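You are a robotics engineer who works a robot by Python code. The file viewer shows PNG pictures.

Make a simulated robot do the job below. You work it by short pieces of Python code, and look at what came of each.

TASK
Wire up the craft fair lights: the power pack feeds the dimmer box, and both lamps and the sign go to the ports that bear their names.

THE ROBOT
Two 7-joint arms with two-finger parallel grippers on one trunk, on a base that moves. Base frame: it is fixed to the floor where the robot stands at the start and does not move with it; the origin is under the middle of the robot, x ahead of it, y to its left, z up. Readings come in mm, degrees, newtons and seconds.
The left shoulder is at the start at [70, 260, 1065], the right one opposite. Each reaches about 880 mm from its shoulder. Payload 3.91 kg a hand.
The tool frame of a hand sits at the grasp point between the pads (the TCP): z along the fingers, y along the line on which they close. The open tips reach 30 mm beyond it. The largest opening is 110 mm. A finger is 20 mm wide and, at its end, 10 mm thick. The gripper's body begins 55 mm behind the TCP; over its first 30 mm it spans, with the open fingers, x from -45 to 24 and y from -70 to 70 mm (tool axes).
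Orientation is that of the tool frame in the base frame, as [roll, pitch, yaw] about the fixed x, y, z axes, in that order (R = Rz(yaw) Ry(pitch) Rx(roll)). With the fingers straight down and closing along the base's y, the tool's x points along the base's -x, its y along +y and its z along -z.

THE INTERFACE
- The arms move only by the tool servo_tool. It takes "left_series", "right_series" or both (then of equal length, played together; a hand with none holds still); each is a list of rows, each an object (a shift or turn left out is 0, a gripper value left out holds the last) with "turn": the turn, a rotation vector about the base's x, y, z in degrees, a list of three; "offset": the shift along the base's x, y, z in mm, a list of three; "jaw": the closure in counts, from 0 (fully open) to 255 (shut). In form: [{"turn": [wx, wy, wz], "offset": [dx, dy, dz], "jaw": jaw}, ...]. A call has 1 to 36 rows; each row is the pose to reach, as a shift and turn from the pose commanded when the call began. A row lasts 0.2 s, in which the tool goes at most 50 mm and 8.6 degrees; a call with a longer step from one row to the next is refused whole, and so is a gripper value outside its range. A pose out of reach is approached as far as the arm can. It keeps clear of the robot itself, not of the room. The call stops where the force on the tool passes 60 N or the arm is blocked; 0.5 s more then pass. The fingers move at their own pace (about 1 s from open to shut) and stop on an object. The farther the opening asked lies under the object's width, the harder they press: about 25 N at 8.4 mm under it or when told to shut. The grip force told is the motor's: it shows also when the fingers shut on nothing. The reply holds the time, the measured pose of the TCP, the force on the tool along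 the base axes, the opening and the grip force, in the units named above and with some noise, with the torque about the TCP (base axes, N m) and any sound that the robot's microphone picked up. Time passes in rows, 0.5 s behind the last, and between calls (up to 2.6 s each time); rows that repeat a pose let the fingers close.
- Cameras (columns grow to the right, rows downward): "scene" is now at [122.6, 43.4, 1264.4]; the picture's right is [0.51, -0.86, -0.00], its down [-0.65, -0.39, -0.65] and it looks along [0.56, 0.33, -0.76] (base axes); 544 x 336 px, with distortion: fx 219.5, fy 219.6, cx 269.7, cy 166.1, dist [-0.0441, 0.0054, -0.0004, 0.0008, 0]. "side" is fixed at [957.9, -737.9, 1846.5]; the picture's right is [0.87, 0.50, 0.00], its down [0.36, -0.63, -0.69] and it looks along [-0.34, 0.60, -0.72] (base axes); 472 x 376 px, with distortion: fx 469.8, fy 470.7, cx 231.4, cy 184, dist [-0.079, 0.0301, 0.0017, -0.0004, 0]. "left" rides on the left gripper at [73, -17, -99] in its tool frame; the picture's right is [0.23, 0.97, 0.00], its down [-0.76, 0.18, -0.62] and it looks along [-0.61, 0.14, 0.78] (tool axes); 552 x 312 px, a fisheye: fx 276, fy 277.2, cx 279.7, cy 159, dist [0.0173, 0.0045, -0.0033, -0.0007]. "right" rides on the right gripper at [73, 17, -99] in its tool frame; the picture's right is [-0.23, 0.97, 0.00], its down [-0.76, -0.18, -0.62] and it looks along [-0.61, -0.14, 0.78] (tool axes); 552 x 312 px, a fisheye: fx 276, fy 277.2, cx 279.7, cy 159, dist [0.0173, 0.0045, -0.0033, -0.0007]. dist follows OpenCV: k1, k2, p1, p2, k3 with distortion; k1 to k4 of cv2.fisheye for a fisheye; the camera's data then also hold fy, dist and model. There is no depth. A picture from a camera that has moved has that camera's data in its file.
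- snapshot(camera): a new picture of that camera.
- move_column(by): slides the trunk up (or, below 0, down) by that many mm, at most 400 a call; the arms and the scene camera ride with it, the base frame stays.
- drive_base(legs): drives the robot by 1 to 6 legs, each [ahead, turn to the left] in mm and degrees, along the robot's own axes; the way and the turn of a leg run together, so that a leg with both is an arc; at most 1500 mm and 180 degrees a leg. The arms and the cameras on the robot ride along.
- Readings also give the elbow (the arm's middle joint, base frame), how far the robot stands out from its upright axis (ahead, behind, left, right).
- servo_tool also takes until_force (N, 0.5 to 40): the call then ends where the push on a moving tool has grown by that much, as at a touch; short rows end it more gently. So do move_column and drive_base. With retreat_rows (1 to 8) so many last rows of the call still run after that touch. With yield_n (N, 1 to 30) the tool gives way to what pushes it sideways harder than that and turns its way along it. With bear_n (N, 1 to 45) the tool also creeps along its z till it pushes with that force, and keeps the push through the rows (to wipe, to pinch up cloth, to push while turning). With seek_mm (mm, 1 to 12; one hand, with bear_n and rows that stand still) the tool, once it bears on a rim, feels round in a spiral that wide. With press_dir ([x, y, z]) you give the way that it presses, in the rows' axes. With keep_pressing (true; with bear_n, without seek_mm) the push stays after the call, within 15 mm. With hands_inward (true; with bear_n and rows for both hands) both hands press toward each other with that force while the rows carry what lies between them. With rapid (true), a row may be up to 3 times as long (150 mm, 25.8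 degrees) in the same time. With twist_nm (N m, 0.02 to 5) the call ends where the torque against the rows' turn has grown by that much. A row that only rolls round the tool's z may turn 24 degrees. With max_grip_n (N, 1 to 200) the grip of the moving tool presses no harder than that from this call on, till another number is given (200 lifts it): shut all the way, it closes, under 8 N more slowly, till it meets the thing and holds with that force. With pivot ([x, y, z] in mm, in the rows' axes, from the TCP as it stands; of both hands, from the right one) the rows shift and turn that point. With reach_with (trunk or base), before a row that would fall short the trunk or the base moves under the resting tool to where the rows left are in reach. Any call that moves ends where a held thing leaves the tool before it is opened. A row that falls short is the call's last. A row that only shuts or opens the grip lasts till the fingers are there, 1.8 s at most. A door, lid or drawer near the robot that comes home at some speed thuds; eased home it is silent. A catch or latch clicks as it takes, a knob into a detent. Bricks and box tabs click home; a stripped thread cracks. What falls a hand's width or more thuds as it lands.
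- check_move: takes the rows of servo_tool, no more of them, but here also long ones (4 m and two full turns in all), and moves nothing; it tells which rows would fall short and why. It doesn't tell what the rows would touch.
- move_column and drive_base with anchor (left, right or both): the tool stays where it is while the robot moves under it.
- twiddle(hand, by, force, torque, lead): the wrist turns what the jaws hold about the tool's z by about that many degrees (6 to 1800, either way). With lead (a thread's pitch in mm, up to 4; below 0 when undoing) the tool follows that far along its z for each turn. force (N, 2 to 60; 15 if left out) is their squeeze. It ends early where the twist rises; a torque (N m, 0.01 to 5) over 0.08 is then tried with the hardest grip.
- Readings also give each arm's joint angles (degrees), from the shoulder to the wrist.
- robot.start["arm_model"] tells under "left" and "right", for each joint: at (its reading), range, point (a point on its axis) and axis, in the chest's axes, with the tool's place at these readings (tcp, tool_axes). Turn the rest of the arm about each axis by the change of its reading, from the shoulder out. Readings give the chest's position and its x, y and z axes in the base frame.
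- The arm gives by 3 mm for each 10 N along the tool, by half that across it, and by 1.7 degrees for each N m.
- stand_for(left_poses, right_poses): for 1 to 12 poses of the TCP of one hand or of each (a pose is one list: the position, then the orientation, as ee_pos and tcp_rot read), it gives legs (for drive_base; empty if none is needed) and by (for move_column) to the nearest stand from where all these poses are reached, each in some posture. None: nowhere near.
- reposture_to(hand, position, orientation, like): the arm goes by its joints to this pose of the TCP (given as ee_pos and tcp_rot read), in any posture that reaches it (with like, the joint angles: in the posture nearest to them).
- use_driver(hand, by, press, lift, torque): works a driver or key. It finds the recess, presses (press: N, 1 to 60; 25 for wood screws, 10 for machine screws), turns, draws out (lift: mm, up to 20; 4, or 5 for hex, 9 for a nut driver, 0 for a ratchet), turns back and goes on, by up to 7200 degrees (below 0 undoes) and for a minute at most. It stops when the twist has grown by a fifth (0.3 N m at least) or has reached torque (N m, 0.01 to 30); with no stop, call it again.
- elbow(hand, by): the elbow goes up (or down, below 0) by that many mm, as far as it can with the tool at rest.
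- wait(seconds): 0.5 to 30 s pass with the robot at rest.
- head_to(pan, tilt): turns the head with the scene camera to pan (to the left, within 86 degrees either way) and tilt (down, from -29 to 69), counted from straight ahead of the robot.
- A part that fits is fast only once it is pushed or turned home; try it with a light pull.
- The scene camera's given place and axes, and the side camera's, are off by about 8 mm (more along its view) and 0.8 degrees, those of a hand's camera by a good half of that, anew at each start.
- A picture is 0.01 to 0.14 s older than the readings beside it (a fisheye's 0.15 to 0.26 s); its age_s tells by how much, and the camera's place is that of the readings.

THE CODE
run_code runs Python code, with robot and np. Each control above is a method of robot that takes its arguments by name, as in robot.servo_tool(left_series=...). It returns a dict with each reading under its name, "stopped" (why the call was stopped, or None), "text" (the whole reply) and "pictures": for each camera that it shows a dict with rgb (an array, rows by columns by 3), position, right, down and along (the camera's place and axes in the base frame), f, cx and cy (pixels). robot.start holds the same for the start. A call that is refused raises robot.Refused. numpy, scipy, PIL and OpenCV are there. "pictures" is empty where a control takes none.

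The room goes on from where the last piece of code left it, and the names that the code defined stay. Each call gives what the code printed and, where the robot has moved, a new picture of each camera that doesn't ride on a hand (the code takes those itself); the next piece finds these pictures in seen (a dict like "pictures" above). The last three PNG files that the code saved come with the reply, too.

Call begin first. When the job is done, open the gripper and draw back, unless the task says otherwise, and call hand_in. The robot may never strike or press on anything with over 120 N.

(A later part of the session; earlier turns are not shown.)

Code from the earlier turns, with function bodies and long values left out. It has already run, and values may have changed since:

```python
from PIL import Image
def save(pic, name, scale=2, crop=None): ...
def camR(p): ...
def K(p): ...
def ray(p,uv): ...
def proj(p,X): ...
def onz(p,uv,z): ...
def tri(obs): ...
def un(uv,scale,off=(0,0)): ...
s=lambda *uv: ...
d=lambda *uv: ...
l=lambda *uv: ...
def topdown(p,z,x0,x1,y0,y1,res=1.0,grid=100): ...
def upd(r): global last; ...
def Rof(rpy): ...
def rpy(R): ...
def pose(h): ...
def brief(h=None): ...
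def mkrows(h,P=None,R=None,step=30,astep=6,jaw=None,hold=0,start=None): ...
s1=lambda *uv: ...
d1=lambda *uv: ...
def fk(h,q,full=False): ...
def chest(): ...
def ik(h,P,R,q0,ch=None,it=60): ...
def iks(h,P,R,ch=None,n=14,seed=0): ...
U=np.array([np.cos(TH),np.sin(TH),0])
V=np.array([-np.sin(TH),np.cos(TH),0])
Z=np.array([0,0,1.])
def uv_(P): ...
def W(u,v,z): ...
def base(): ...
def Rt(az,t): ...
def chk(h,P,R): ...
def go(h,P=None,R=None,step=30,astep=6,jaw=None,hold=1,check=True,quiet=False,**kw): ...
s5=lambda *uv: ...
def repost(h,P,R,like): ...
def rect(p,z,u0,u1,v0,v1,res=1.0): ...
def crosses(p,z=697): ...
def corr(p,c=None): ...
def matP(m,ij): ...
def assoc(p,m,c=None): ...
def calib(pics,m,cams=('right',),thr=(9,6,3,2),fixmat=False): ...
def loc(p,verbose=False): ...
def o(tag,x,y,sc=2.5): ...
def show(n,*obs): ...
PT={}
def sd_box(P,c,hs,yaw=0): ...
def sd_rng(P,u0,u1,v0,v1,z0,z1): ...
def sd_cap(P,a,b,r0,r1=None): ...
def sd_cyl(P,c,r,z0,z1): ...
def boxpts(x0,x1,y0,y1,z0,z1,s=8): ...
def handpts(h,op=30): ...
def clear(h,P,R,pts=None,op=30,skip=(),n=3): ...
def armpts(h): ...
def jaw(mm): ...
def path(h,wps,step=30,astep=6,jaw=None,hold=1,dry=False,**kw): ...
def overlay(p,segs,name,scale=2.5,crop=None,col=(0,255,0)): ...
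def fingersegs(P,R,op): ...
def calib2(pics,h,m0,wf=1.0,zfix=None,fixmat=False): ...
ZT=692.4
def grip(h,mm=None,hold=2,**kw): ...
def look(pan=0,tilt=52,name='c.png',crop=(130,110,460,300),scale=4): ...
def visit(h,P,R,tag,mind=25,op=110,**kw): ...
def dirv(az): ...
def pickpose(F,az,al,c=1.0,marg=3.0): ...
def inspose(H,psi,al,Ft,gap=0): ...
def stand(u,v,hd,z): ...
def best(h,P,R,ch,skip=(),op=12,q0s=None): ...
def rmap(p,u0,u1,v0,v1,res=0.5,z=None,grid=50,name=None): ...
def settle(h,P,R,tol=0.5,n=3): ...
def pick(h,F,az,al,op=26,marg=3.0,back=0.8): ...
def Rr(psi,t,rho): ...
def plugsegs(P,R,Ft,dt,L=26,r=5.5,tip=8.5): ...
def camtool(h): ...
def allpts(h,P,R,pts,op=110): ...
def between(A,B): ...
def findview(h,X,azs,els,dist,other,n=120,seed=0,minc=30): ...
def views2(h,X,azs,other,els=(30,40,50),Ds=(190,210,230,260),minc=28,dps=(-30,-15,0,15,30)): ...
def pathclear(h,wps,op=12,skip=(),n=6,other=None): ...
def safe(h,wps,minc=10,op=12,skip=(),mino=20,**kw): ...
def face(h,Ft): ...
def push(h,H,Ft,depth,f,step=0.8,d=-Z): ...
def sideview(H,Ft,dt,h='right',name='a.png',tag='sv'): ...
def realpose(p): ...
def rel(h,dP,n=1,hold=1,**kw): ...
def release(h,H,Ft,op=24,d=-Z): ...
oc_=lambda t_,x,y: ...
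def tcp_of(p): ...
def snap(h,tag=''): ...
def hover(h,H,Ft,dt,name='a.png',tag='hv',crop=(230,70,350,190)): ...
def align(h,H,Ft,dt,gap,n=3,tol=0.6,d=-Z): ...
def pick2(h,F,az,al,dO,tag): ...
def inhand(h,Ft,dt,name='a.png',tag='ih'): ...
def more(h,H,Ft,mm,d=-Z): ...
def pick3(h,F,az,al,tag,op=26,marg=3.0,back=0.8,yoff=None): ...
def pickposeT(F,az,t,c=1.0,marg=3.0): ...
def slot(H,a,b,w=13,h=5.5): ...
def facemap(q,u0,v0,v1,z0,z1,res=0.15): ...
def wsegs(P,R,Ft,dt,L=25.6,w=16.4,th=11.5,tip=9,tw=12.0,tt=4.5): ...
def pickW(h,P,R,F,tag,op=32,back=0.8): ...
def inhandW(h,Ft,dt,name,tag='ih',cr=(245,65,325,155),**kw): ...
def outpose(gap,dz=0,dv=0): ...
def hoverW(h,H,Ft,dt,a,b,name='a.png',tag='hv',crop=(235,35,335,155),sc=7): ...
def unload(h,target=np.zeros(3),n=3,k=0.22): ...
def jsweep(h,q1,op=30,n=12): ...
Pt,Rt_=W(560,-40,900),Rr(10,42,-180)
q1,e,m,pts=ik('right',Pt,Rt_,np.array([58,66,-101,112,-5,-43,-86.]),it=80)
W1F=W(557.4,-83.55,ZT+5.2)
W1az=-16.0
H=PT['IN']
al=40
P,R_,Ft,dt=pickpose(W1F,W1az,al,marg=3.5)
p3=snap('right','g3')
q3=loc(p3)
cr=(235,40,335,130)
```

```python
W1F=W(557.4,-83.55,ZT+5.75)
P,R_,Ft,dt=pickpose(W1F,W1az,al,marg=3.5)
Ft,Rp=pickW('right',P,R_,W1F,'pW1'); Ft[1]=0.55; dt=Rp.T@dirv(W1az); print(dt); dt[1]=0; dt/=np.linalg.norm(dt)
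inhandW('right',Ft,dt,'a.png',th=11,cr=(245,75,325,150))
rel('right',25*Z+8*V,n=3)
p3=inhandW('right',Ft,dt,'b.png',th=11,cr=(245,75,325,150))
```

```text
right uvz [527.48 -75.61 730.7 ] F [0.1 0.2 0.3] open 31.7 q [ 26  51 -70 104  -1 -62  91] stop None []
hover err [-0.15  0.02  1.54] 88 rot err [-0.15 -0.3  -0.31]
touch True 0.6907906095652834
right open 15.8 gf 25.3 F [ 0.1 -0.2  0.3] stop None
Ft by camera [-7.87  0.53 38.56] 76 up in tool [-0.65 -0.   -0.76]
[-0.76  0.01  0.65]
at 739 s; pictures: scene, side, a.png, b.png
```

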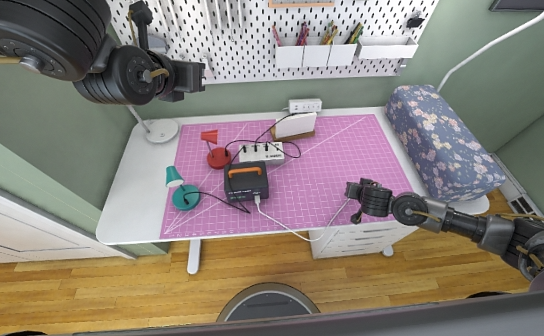

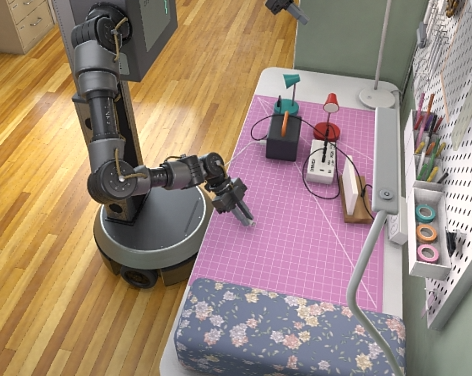

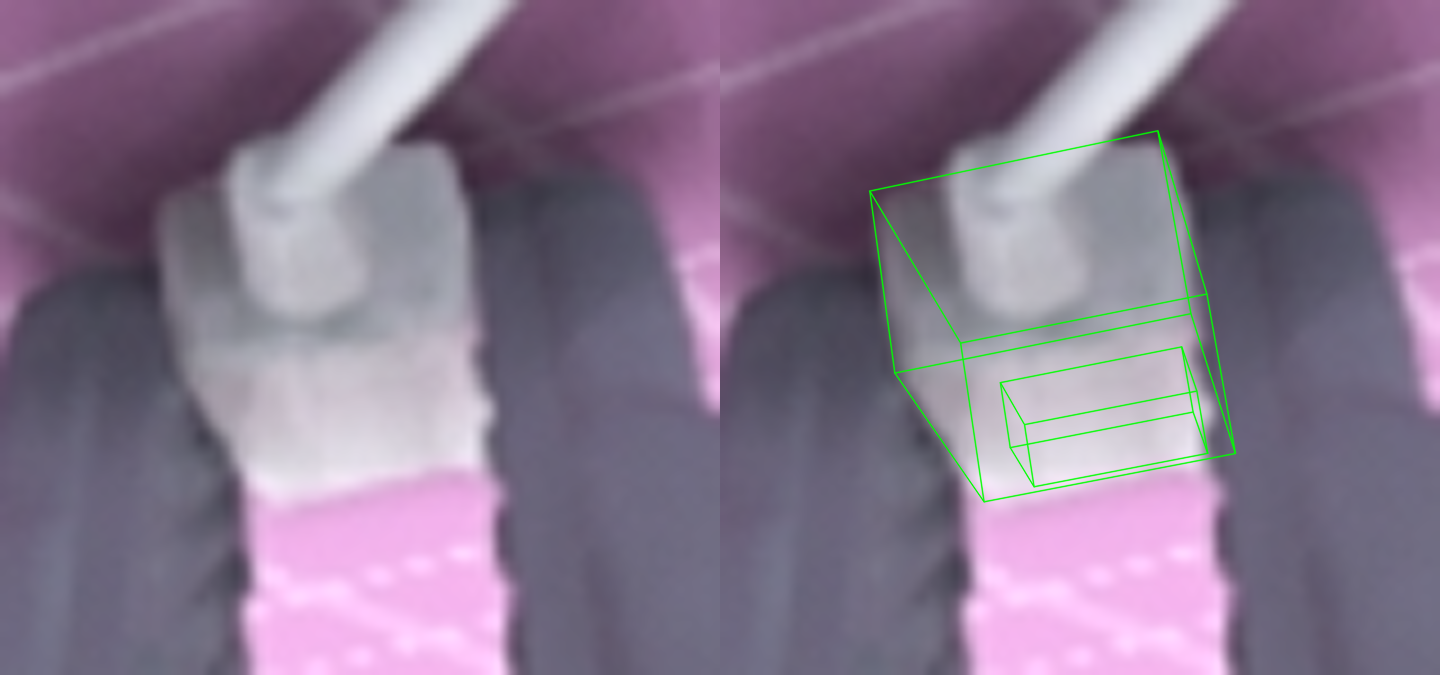

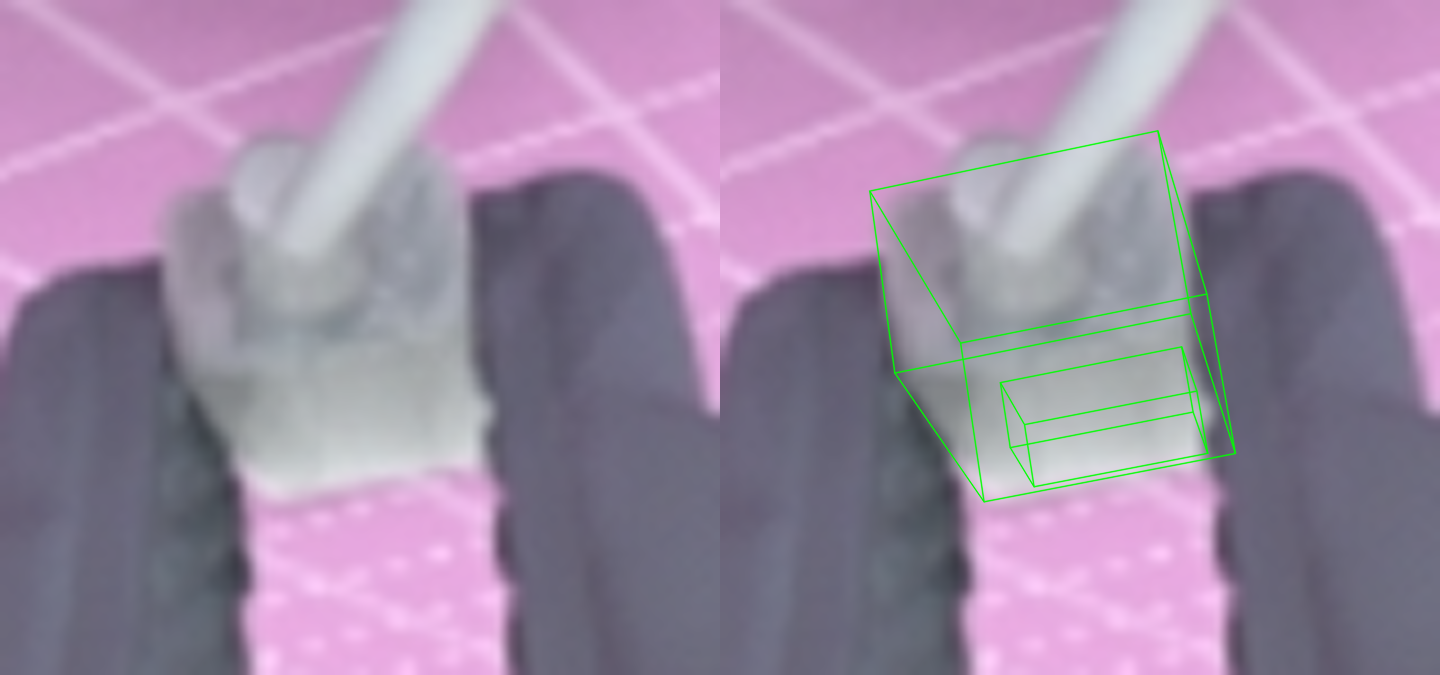

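```python
Ft=np.array([-8.05,0.6,38.35])
r=safe('right',[(W(555,-40,810),Rr(10,45,0)),(W(590,0,850),Rr(55,50,0)),(W(600,10,850),Rr(92,50,0))],minc=20,step=20,astep=6,skip=[('fing','table')])
p2=snap('side','sd'); save(p2,'a.png',6,(160,110,360,280))
r=safe('right',[(None,Rr(92,50,-90))],minc=20,astep=7)
r=safe('right',[(None,Rr(92,50,-180))],minc=20,astep=7)
p=snap('scene','s0'); save(p,'b.png',6,(200,110,420,260))
p3=snap('right','g3'); save(p3,'c.png',2.5)
```

```text
([(68, 'cam', 'table'), (92, 'body', 'table'), (113, 'wrist', 'table'), (175, 'fore', 'cushion')], 'jointmargin', 29, 'other arm', 409)
right uvz [599.72  10.51 849.5 ] F [-0.1 -0.9 -0.3] open 15.8 q [ 65  44 -84  68 -56  35  22] stop None []
([(123, 'fing', 'table'), (136, 'body', 'table'), (140, 'cam', 'table')], 'jointmargin', 32, 'other arm', 404)
right uvz [600.96  10.48 849.9 ] F [ 0.4  0.5 -0.5] open 16.2 q [  74   45 -105   71  -35   42  -54] stop None []
([(124, 'fing', 'table'), (129, 'body', 'table'), (180, 'j5', 'cushion')], 'jointmargin', 30, 'other arm', 398)
right uvz [599.8   11.53 849.3 ] F [ 0.1 -0.3  0.2] open 16.2 q [  82   43 -126   75  -13   44 -131] stop None []
at 750 s; pictures: scene, side, a.png, b.png, c.png
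```

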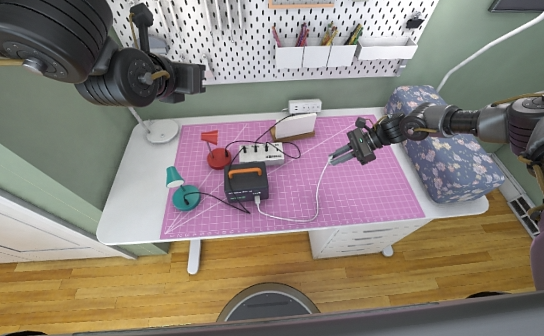

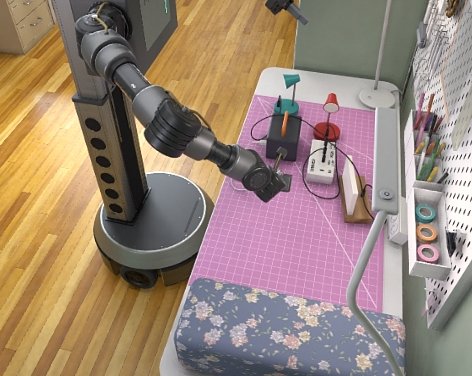

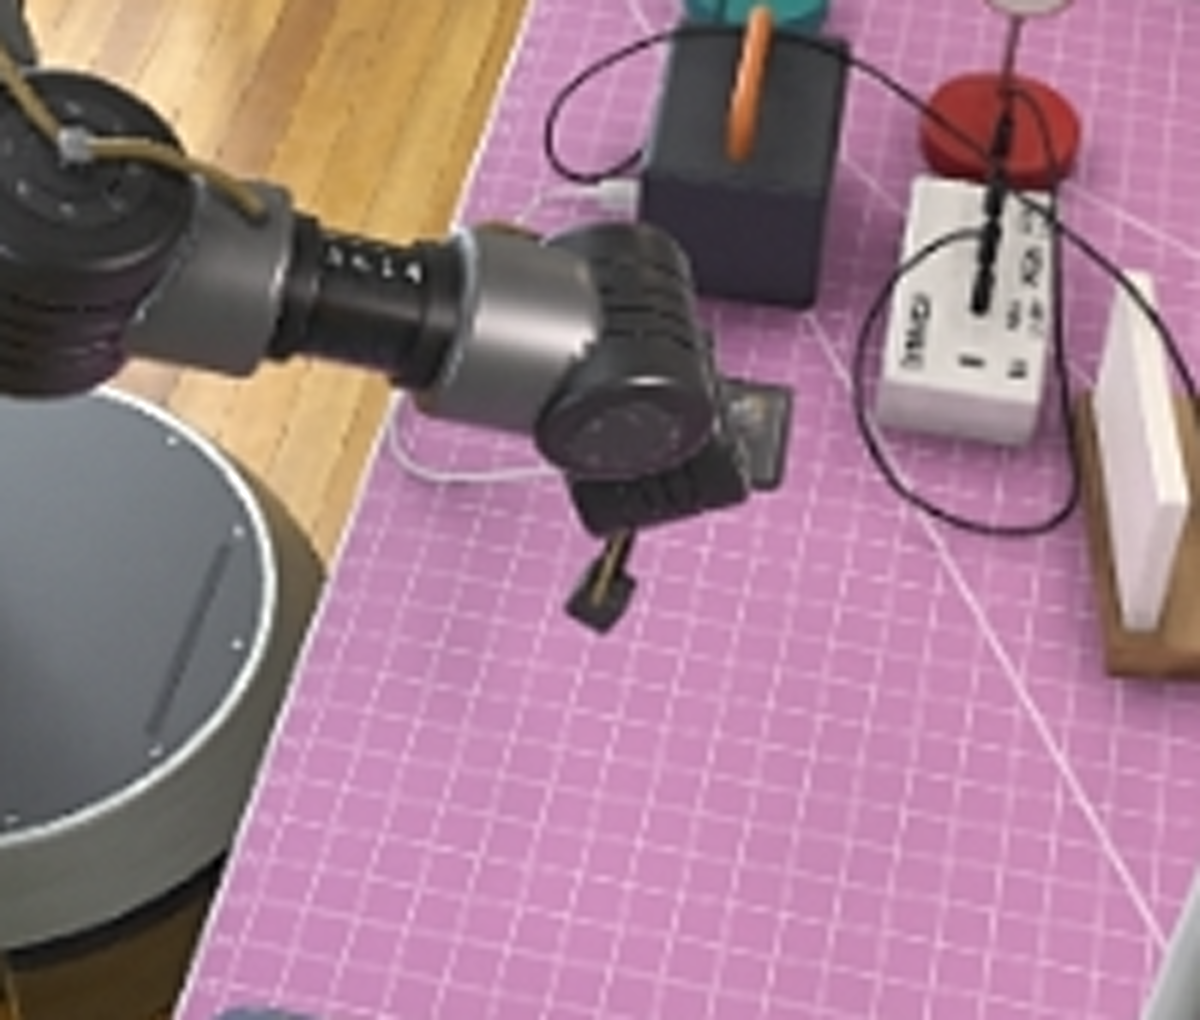

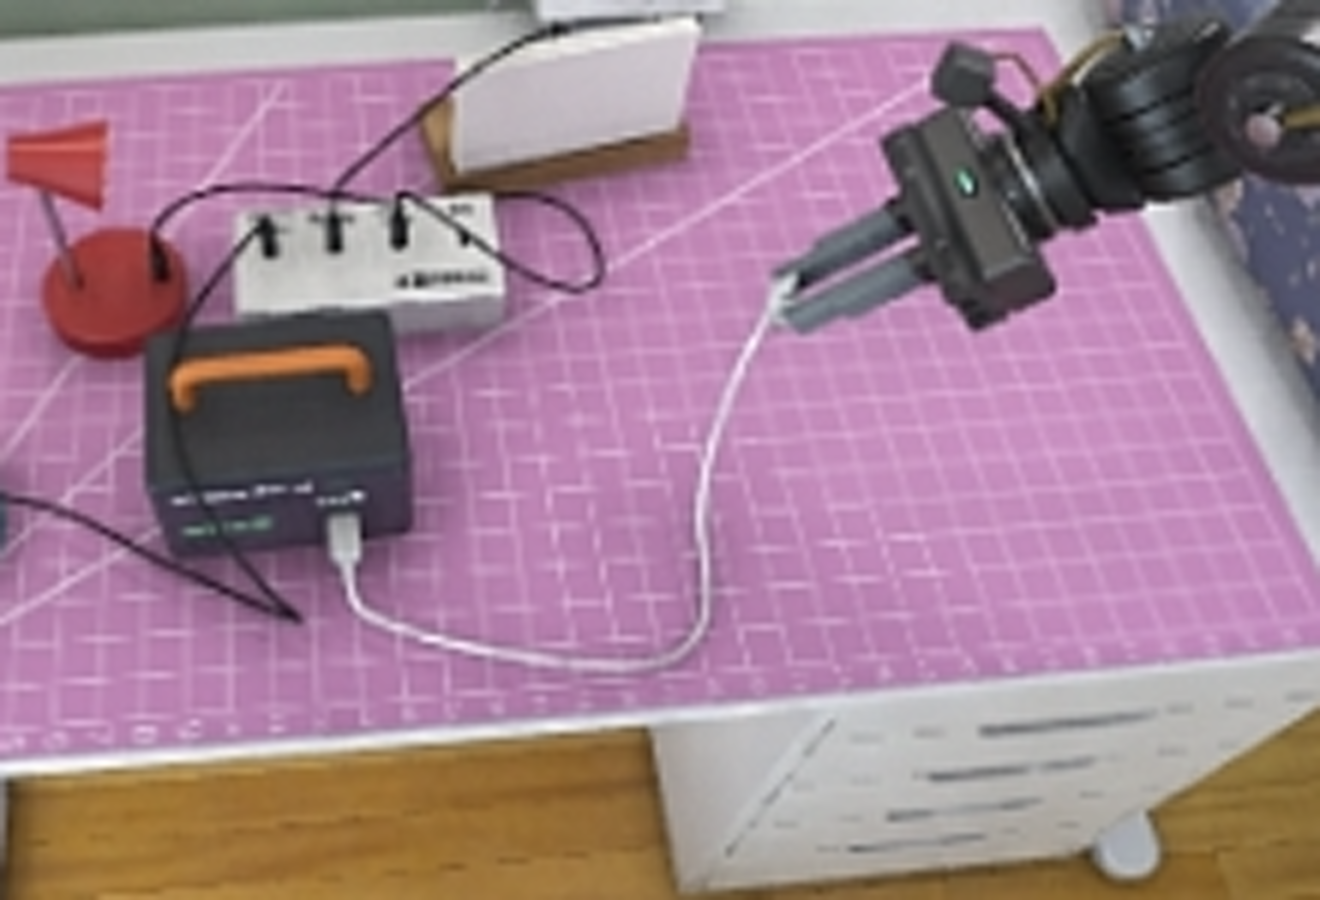

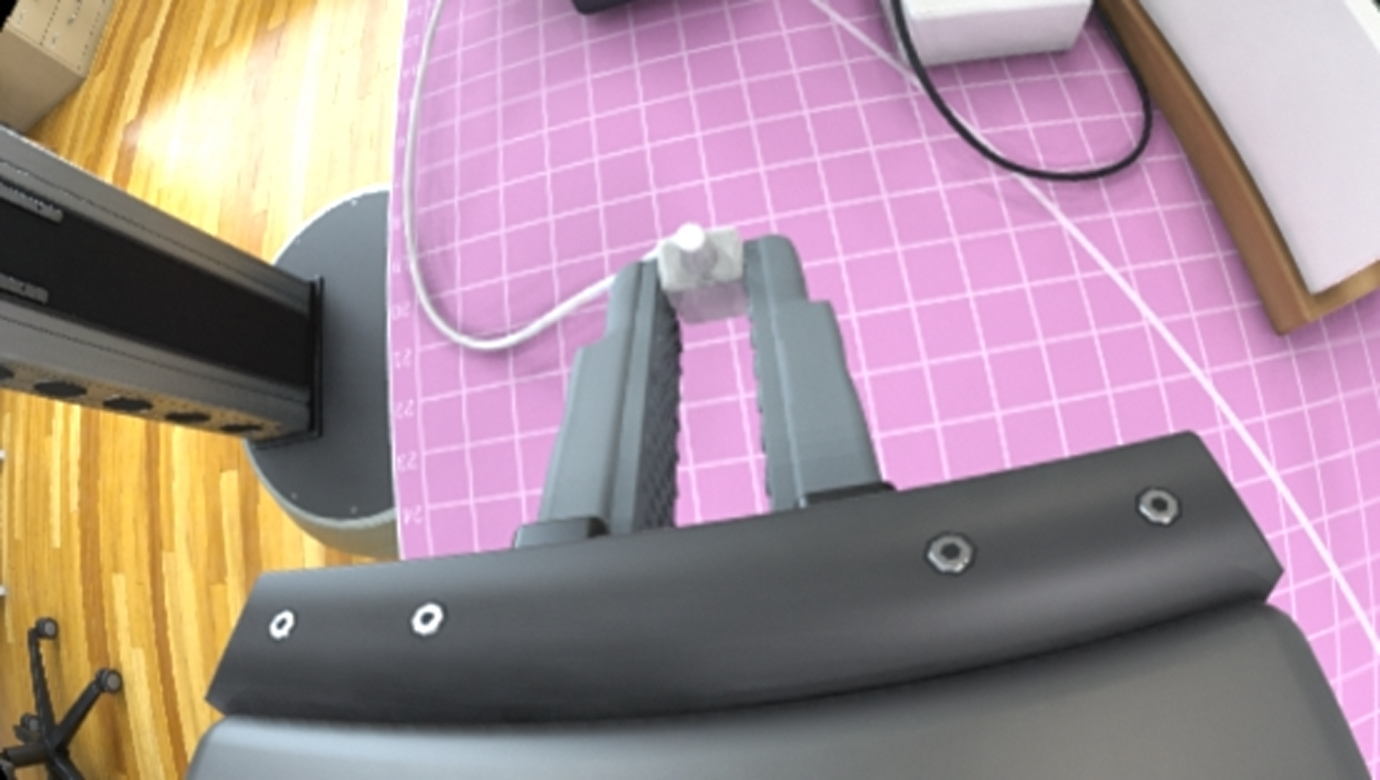

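```python
r=safe('right',[(W(610,50,850),Rr(88,50,-180))],minc=20,step=20)
r=upd(robot.drive_base(legs=[[150,0]],anchor='right')); print(r['stopped'],uv_(chest()[0]),r['robot x, y, heading'],uv_(pose('right')[0]),uv_(pose('left')[0]),np.round(r['right_joint angles']))
H=PT['IN']; psi=90.6
wps=[inspose(H-40*U-60*V,85,al,Ft,85),inspose(H-5*U-5*V,psi,al,Ft,75),inspose(H,psi,al,Ft,60),inspose(H,psi,al,Ft,28)]
print(pathclear('right',wps+[inspose(H,psi,al,Ft,0)],skip=[('fing','dimmer')]))
print(path('right',wps+[inspose(H,psi,al,Ft,0)],dry=True,step=15))
```

```text
([(130, 'fing', 'table'), (155, 'fing', 'dimmer'), (158, 'body', 'table')], 'jointmargin', 29, 'other arm', 362)
right uvz [610.68  49.29 849.7 ] F [ 0.4 -0.9 -0.4] open 16.2 q [  81   41 -123   77  -13   37 -126] stop None []
None [ 187.54  279.96 1238.  ] [105.0, 319.8, 15.8] [610.34  51.05 849.8 ] [ 741.99  402.66 1176.3 ] [  82.   57. -127.  109.  -11.   16. -131.]
([(8, 'body', 'panel'), (44, 'fing', 'table'), (45, 'wrist', 'panel'), (49, 'fing', 'panel')], 'jointmargin', 36, 'other arm', 265)
every row is in reach
at 755 s; pictures: scene, side
```

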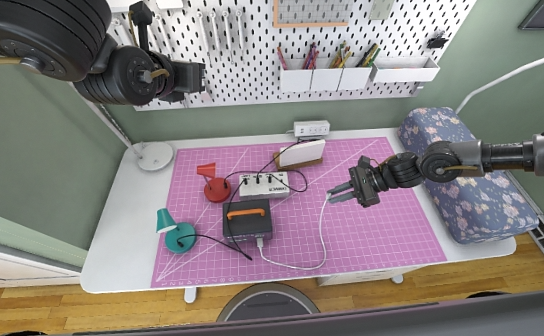

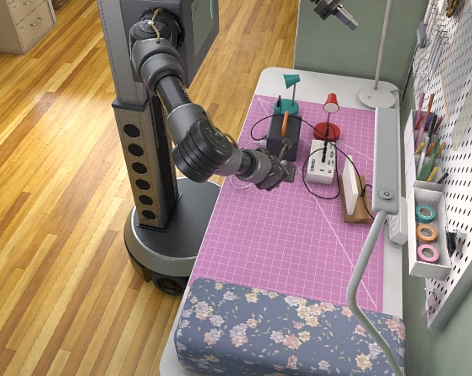

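```python
r=safe('right',wps[:3],minc=7,step=12,skip=[('fing','dimmer')],until_force=4)
e,p3=hoverW('right',H,Ft,dt,dirv(0.6),dirv(90.6),'a.png',crop=(235,75,335,185)); save(p3,'c.png',2.5)
p2=snap('side','sd'); save(p2,'b.png',7,(240,110,400,250))
```

```text
([(17, 'body', 'panel'), (50, 'fing', 'panel'), (75, 'wrist', 'panel'), (102, 'fing', 'pack')], 'jointmargin', 36, 'other arm', 265)
right uvz [739.62 175.22 821.8 ] F [0.1 0.2 0.4] open 16.0 q [  75   31 -116   81  -15   24 -124] stop None []
n 70 face-hole real [-0.37 -0.57 61.57] cam [ 1.11 -1.21 59.84] read [ 0.58  0.06 58.25] axis [ -0.18   0.07 -57.3 ] y [57.3   0.7  -0.18]
at 763 s; pictures: scene, side, a.png, c.png, b.png
```

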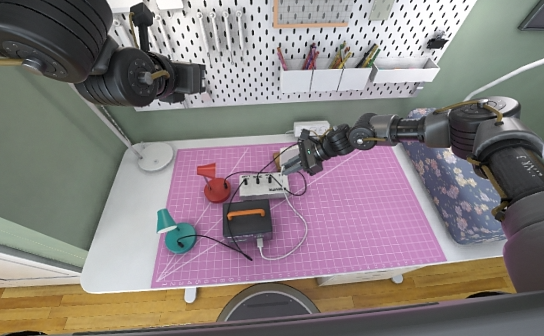

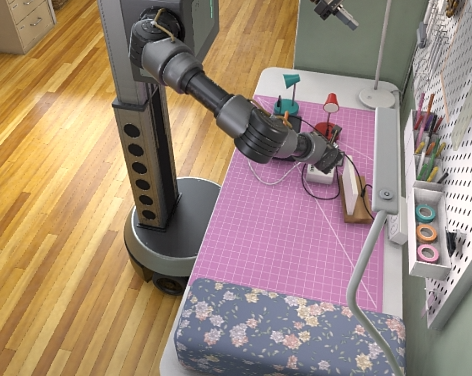

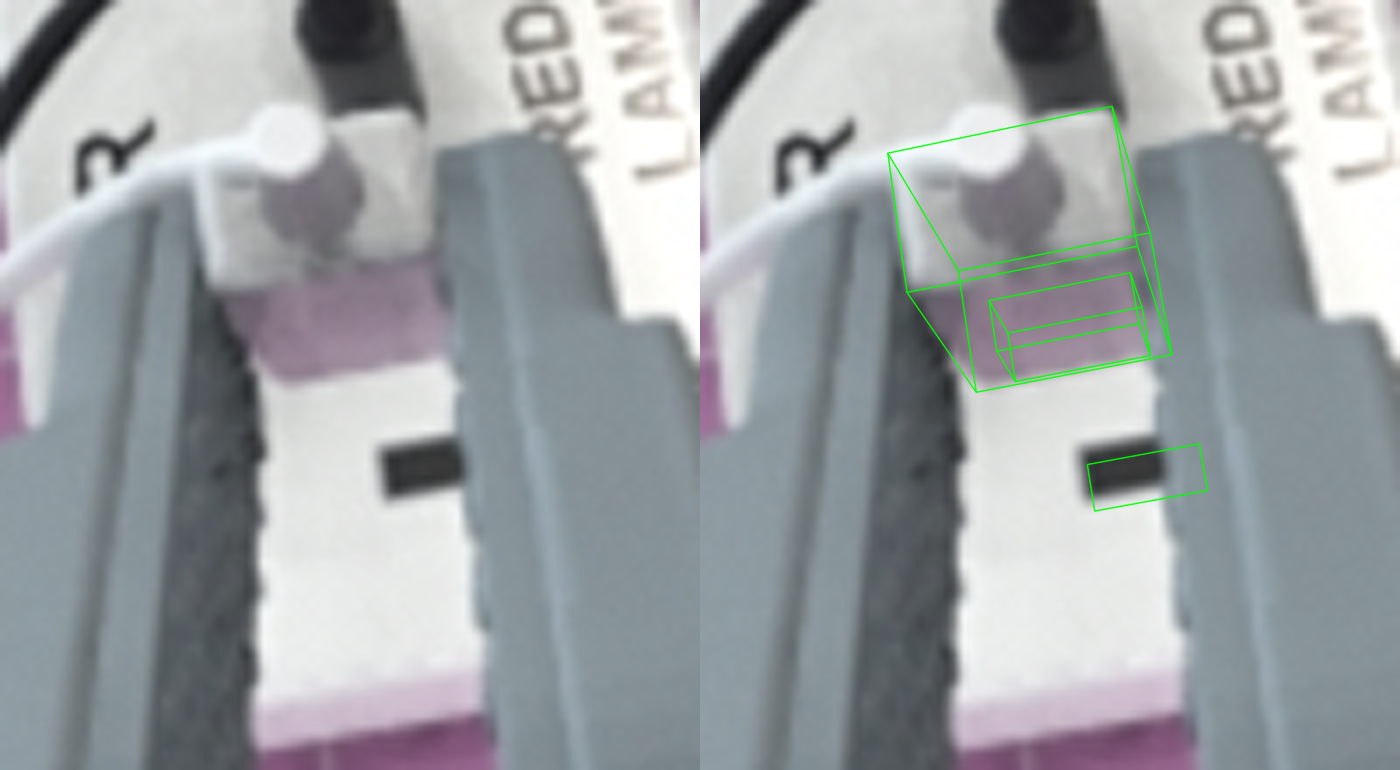

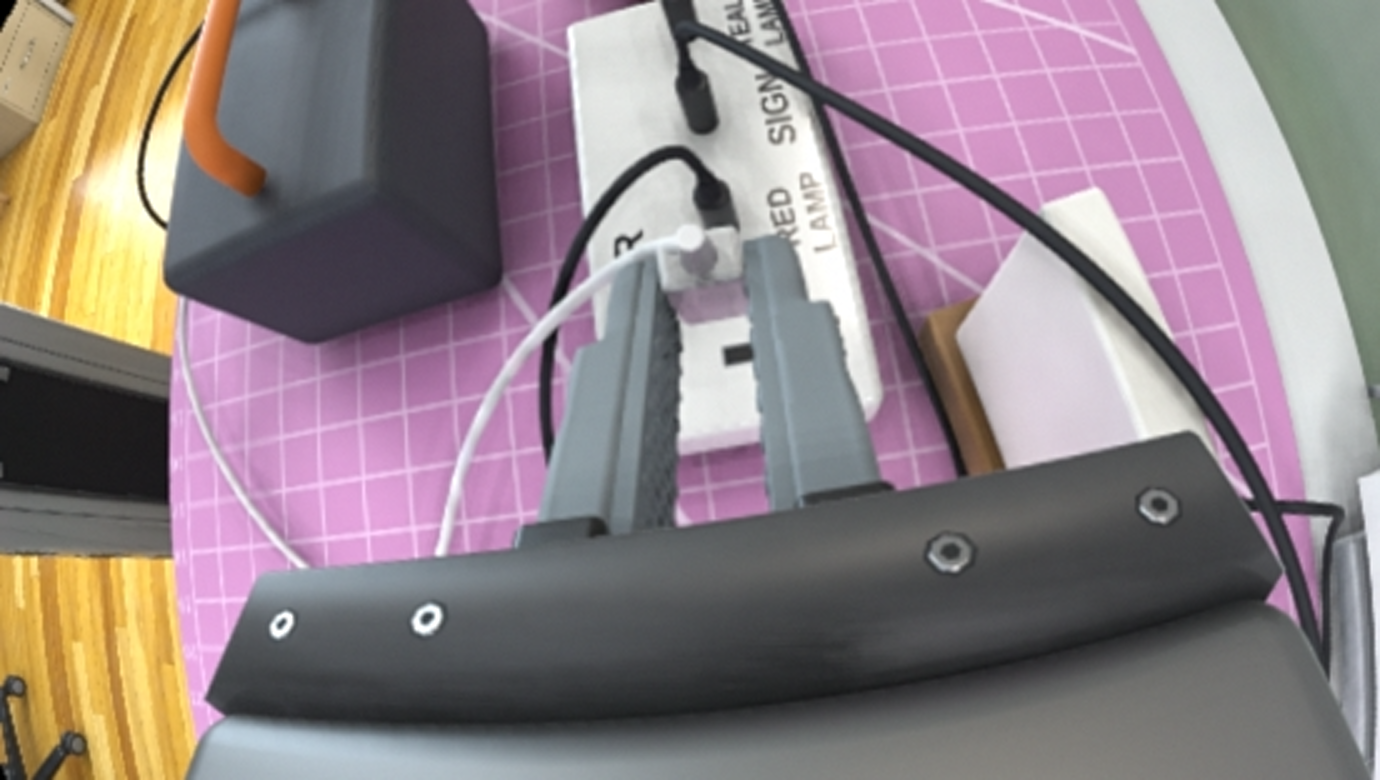

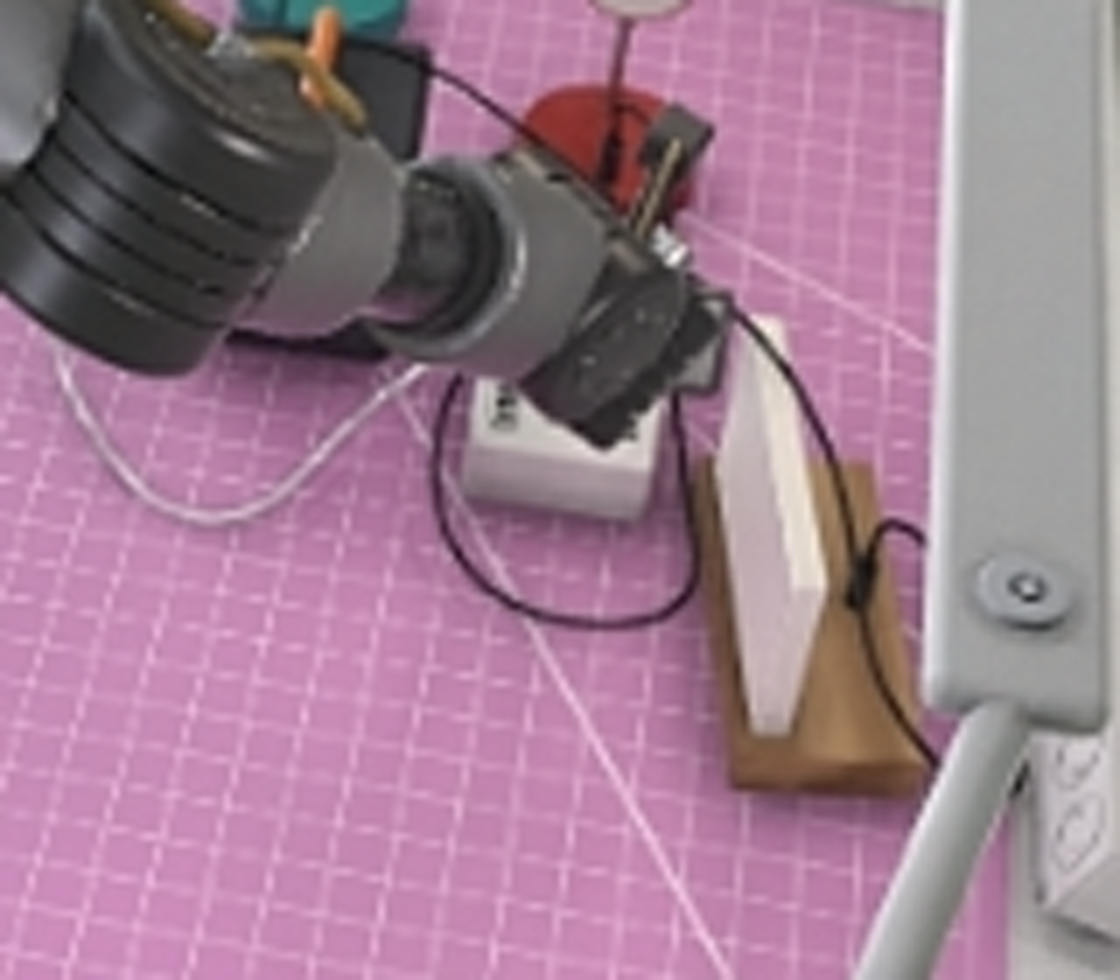

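```python
Ft=np.array([-7.95,0.6,38.45])
q3=loc(p3); a=onz(q3,un((379,450),7,(235,75)),732.5); b=onz(q3,un((386,500),7,(235,75)),732.5); print(uv_(a),uv_(b))
H=(a+b)/2+6.5*dirv(0.6); print(uv_(H))
r=safe('right',[inspose(H,psi,al,Ft,32)],minc=7,step=4,skip=[('fing','dimmer')],until_force=3)
e,p3=hoverW('right',H,Ft,dt,dirv(0.6),dirv(90.6),'a.png',crop=(235,75,335,185)); save(p3,'c.png',2.5)
p2=snap('side','sd'); save(p2,'b.png',7,(240,110,400,250))
```

```text
[732.11 203.7  732.5 ] [732.07 197.78 732.5 ]
[738.59 200.81 732.5 ]
([(13, 'body', 'panel'), (49, 'fing', 'panel'), (58, 'wrist', 'panel')], 'jointmargin', 37, 'other arm', 272)
right uvz [737.86 176.33 798.7 ] F [-0.5  0.8  0.9] open 16.0 q [  72   30 -116   77  -14   25 -126] stop None []
n 62 face-hole real [-0.31 -0.6  35.14] cam [-0.5  -0.48 34.67] read [-0.46 -0.02 35.48] axis [ -0.07   0.47 -57.3 ] y [57.3   0.67 -0.07]
at 765 s; pictures: scene, side, a.png, c.png, b.png
```

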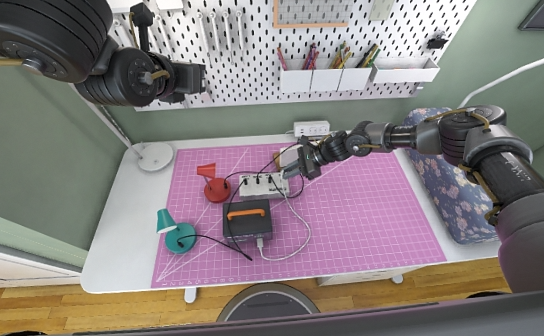

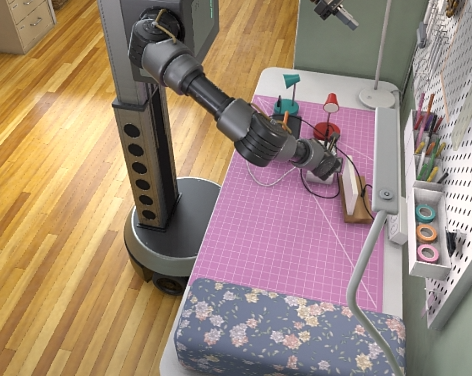

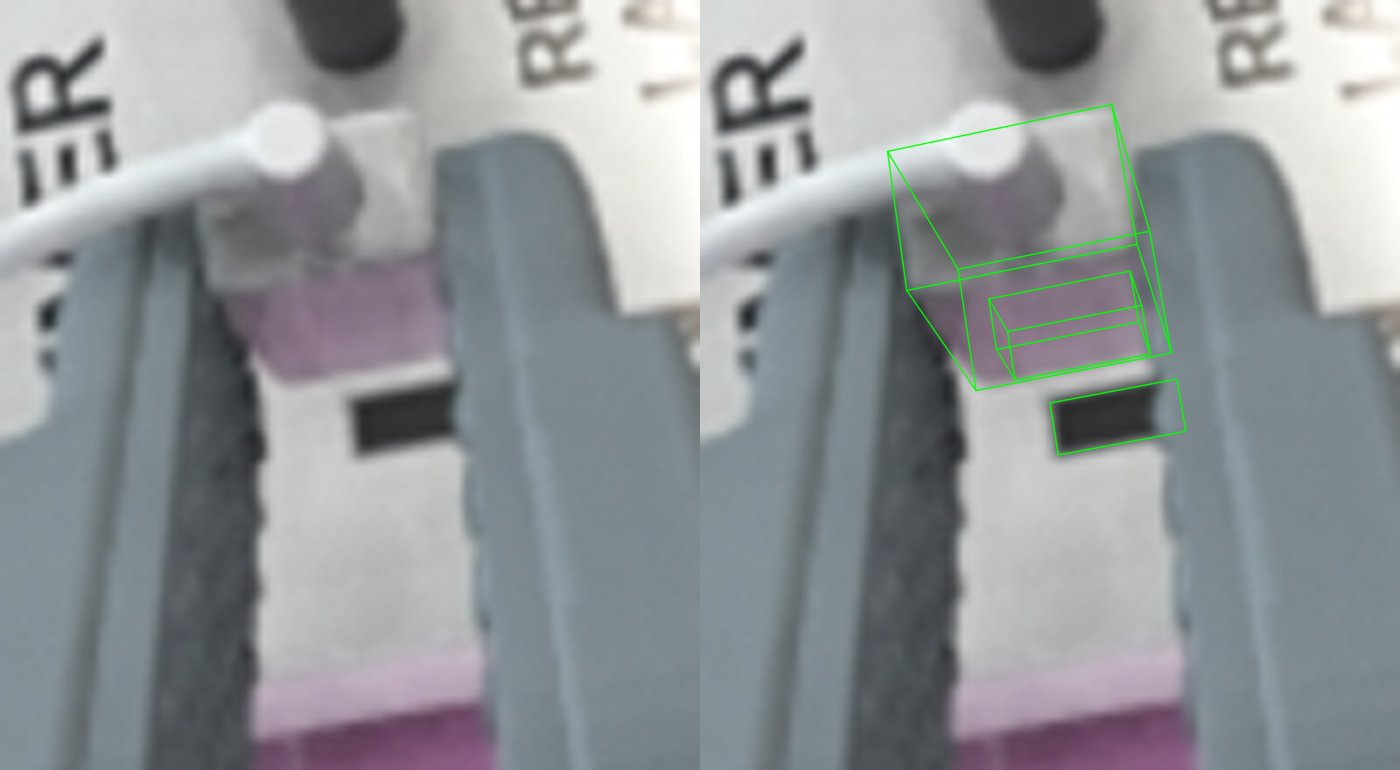

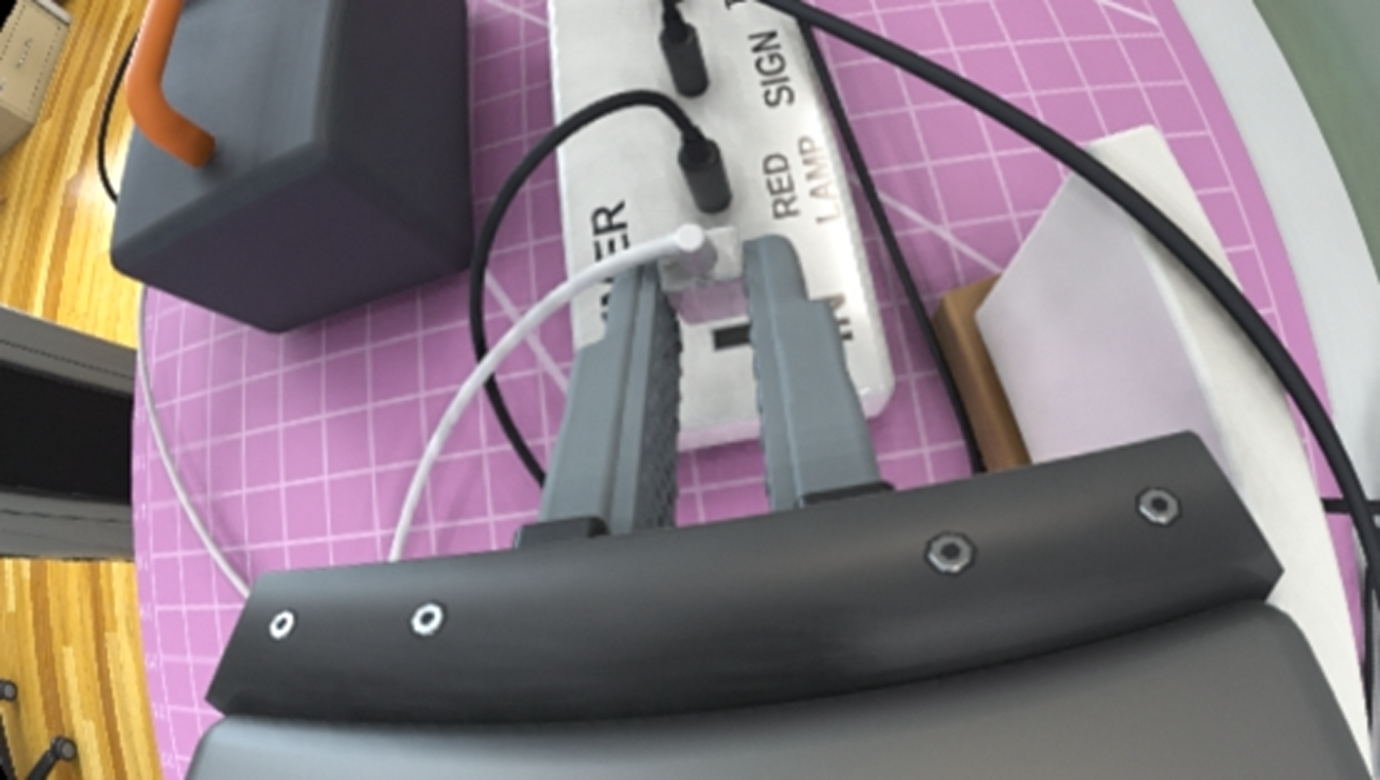

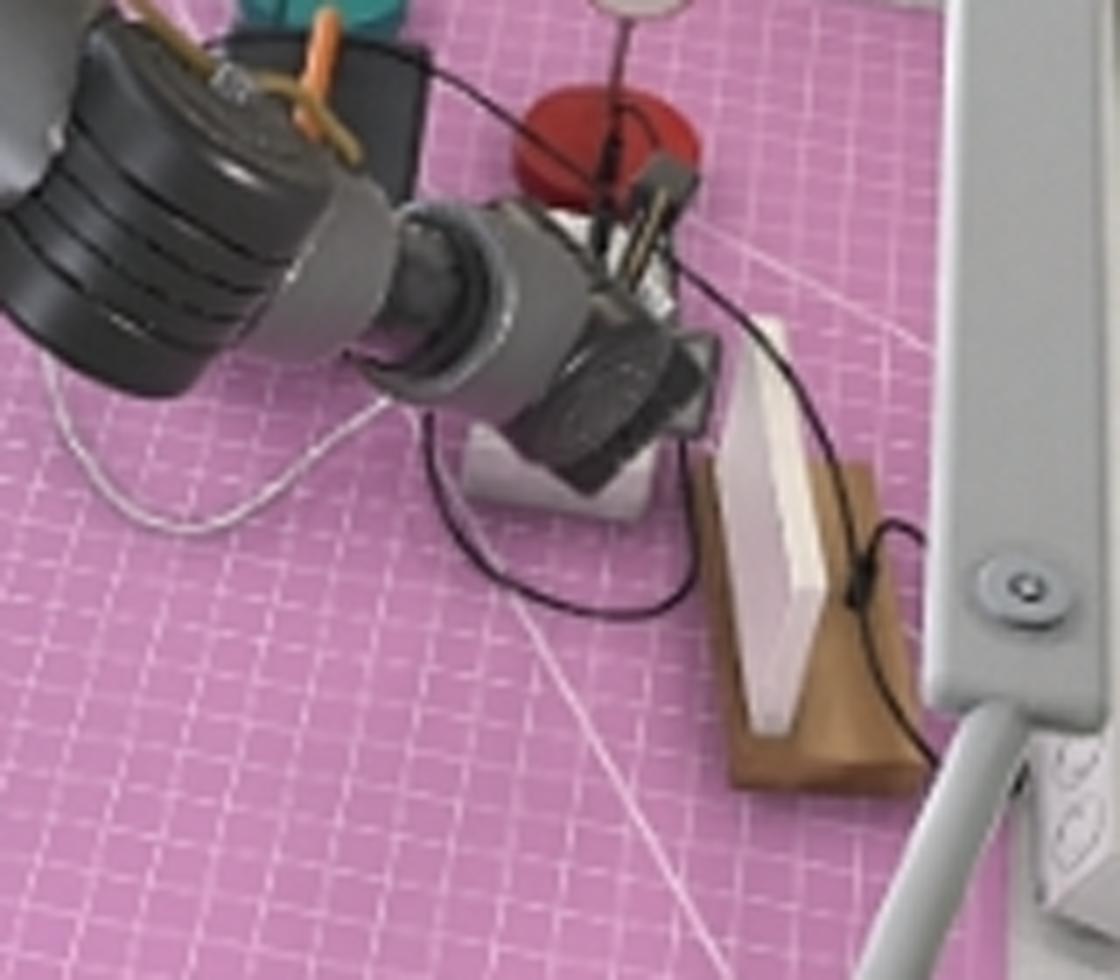

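```python
H=H+0.2*U
r=safe('right',[(pose('right')[0]-e+0.2*U+15*Z,None)],minc=7,step=3,skip=[('fing','dimmer')],until_force=3)
e=align('right',H,Ft,dt,12.0,n=5,tol=0.45)
e,p3=hoverW('right',H,Ft,dt,dirv(0.6),dirv(90.6),'a.png',crop=(235,75,335,185))
r=push('right',H,Ft,1.0,4)
e,p3=hoverW('right',H,Ft,dt,dirv(0.6),dirv(90.6),'c.png',crop=(235,75,335,185))
p2=snap('side','sd'); save(p2,'b.png',7,(240,110,400,250))
```

```text
([(10, 'body', 'panel'), (49, 'fing', 'panel'), (50, 'wrist', 'panel')], 'jointmargin', 37, 'other arm', 287)
right uvz [737.63 177.74 776.7 ] F [-0.4  0.3 -0.2] open 16.0 q [  70   28 -116   73  -12   26 -127] stop None []
n 59 face-hole real [-0.35  0.36 14.06] cam [-1.57  0.66 12.88] read [-0.89  1.39 13.48] axis [ -0.11   0.48 -57.3 ]
n 56 face-hole real [-0.36 -0.77 10.76] cam [ 0.18 -0.42  9.78] read [-0.43 -0.49 11.38] axis [ -0.12   0.48 -57.3 ]
n 59 face-hole real [-0.23  0.46 11.6 ] cam [ 0.34  1.78 12.29] read [-1.35  0.48 12.18] axis [ -0.12   0.43 -57.3 ]
n 61 face-hole real [-0.09  0.3  12.39] cam [ 0.38  1.58 12.2 ] read [-1.21  0.23 12.18] axis [ -0.1    0.45 -57.3 ]
n 58 face-hole real [-0.05  0.35 12.36] cam [ 0.38  1.58 12.2 ] read [-1.21  0.23 12.18] axis [ -0.11   0.44 -57.3 ] y [57.3   0.68 -0.1 ]
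gap 6.48 lat [-0.16  0.47  0.  ] F [-1.09  0.93 -0.2 ] T [0.02, 0.0, 0.03] open 16.0 stop stopped in row 12 (right hand): the force on the tool change
n 55 face-hole real [ 0.86 -0.03  7.19] cam [1.12 0.93 7.99] read [-0.16  0.47  6.48] axis [ -0.12   0.49 -57.3 ] y [57.3   0.68 -0.12]
at 772 s; pictures: scene, side, a.png, c.png, b.png
```

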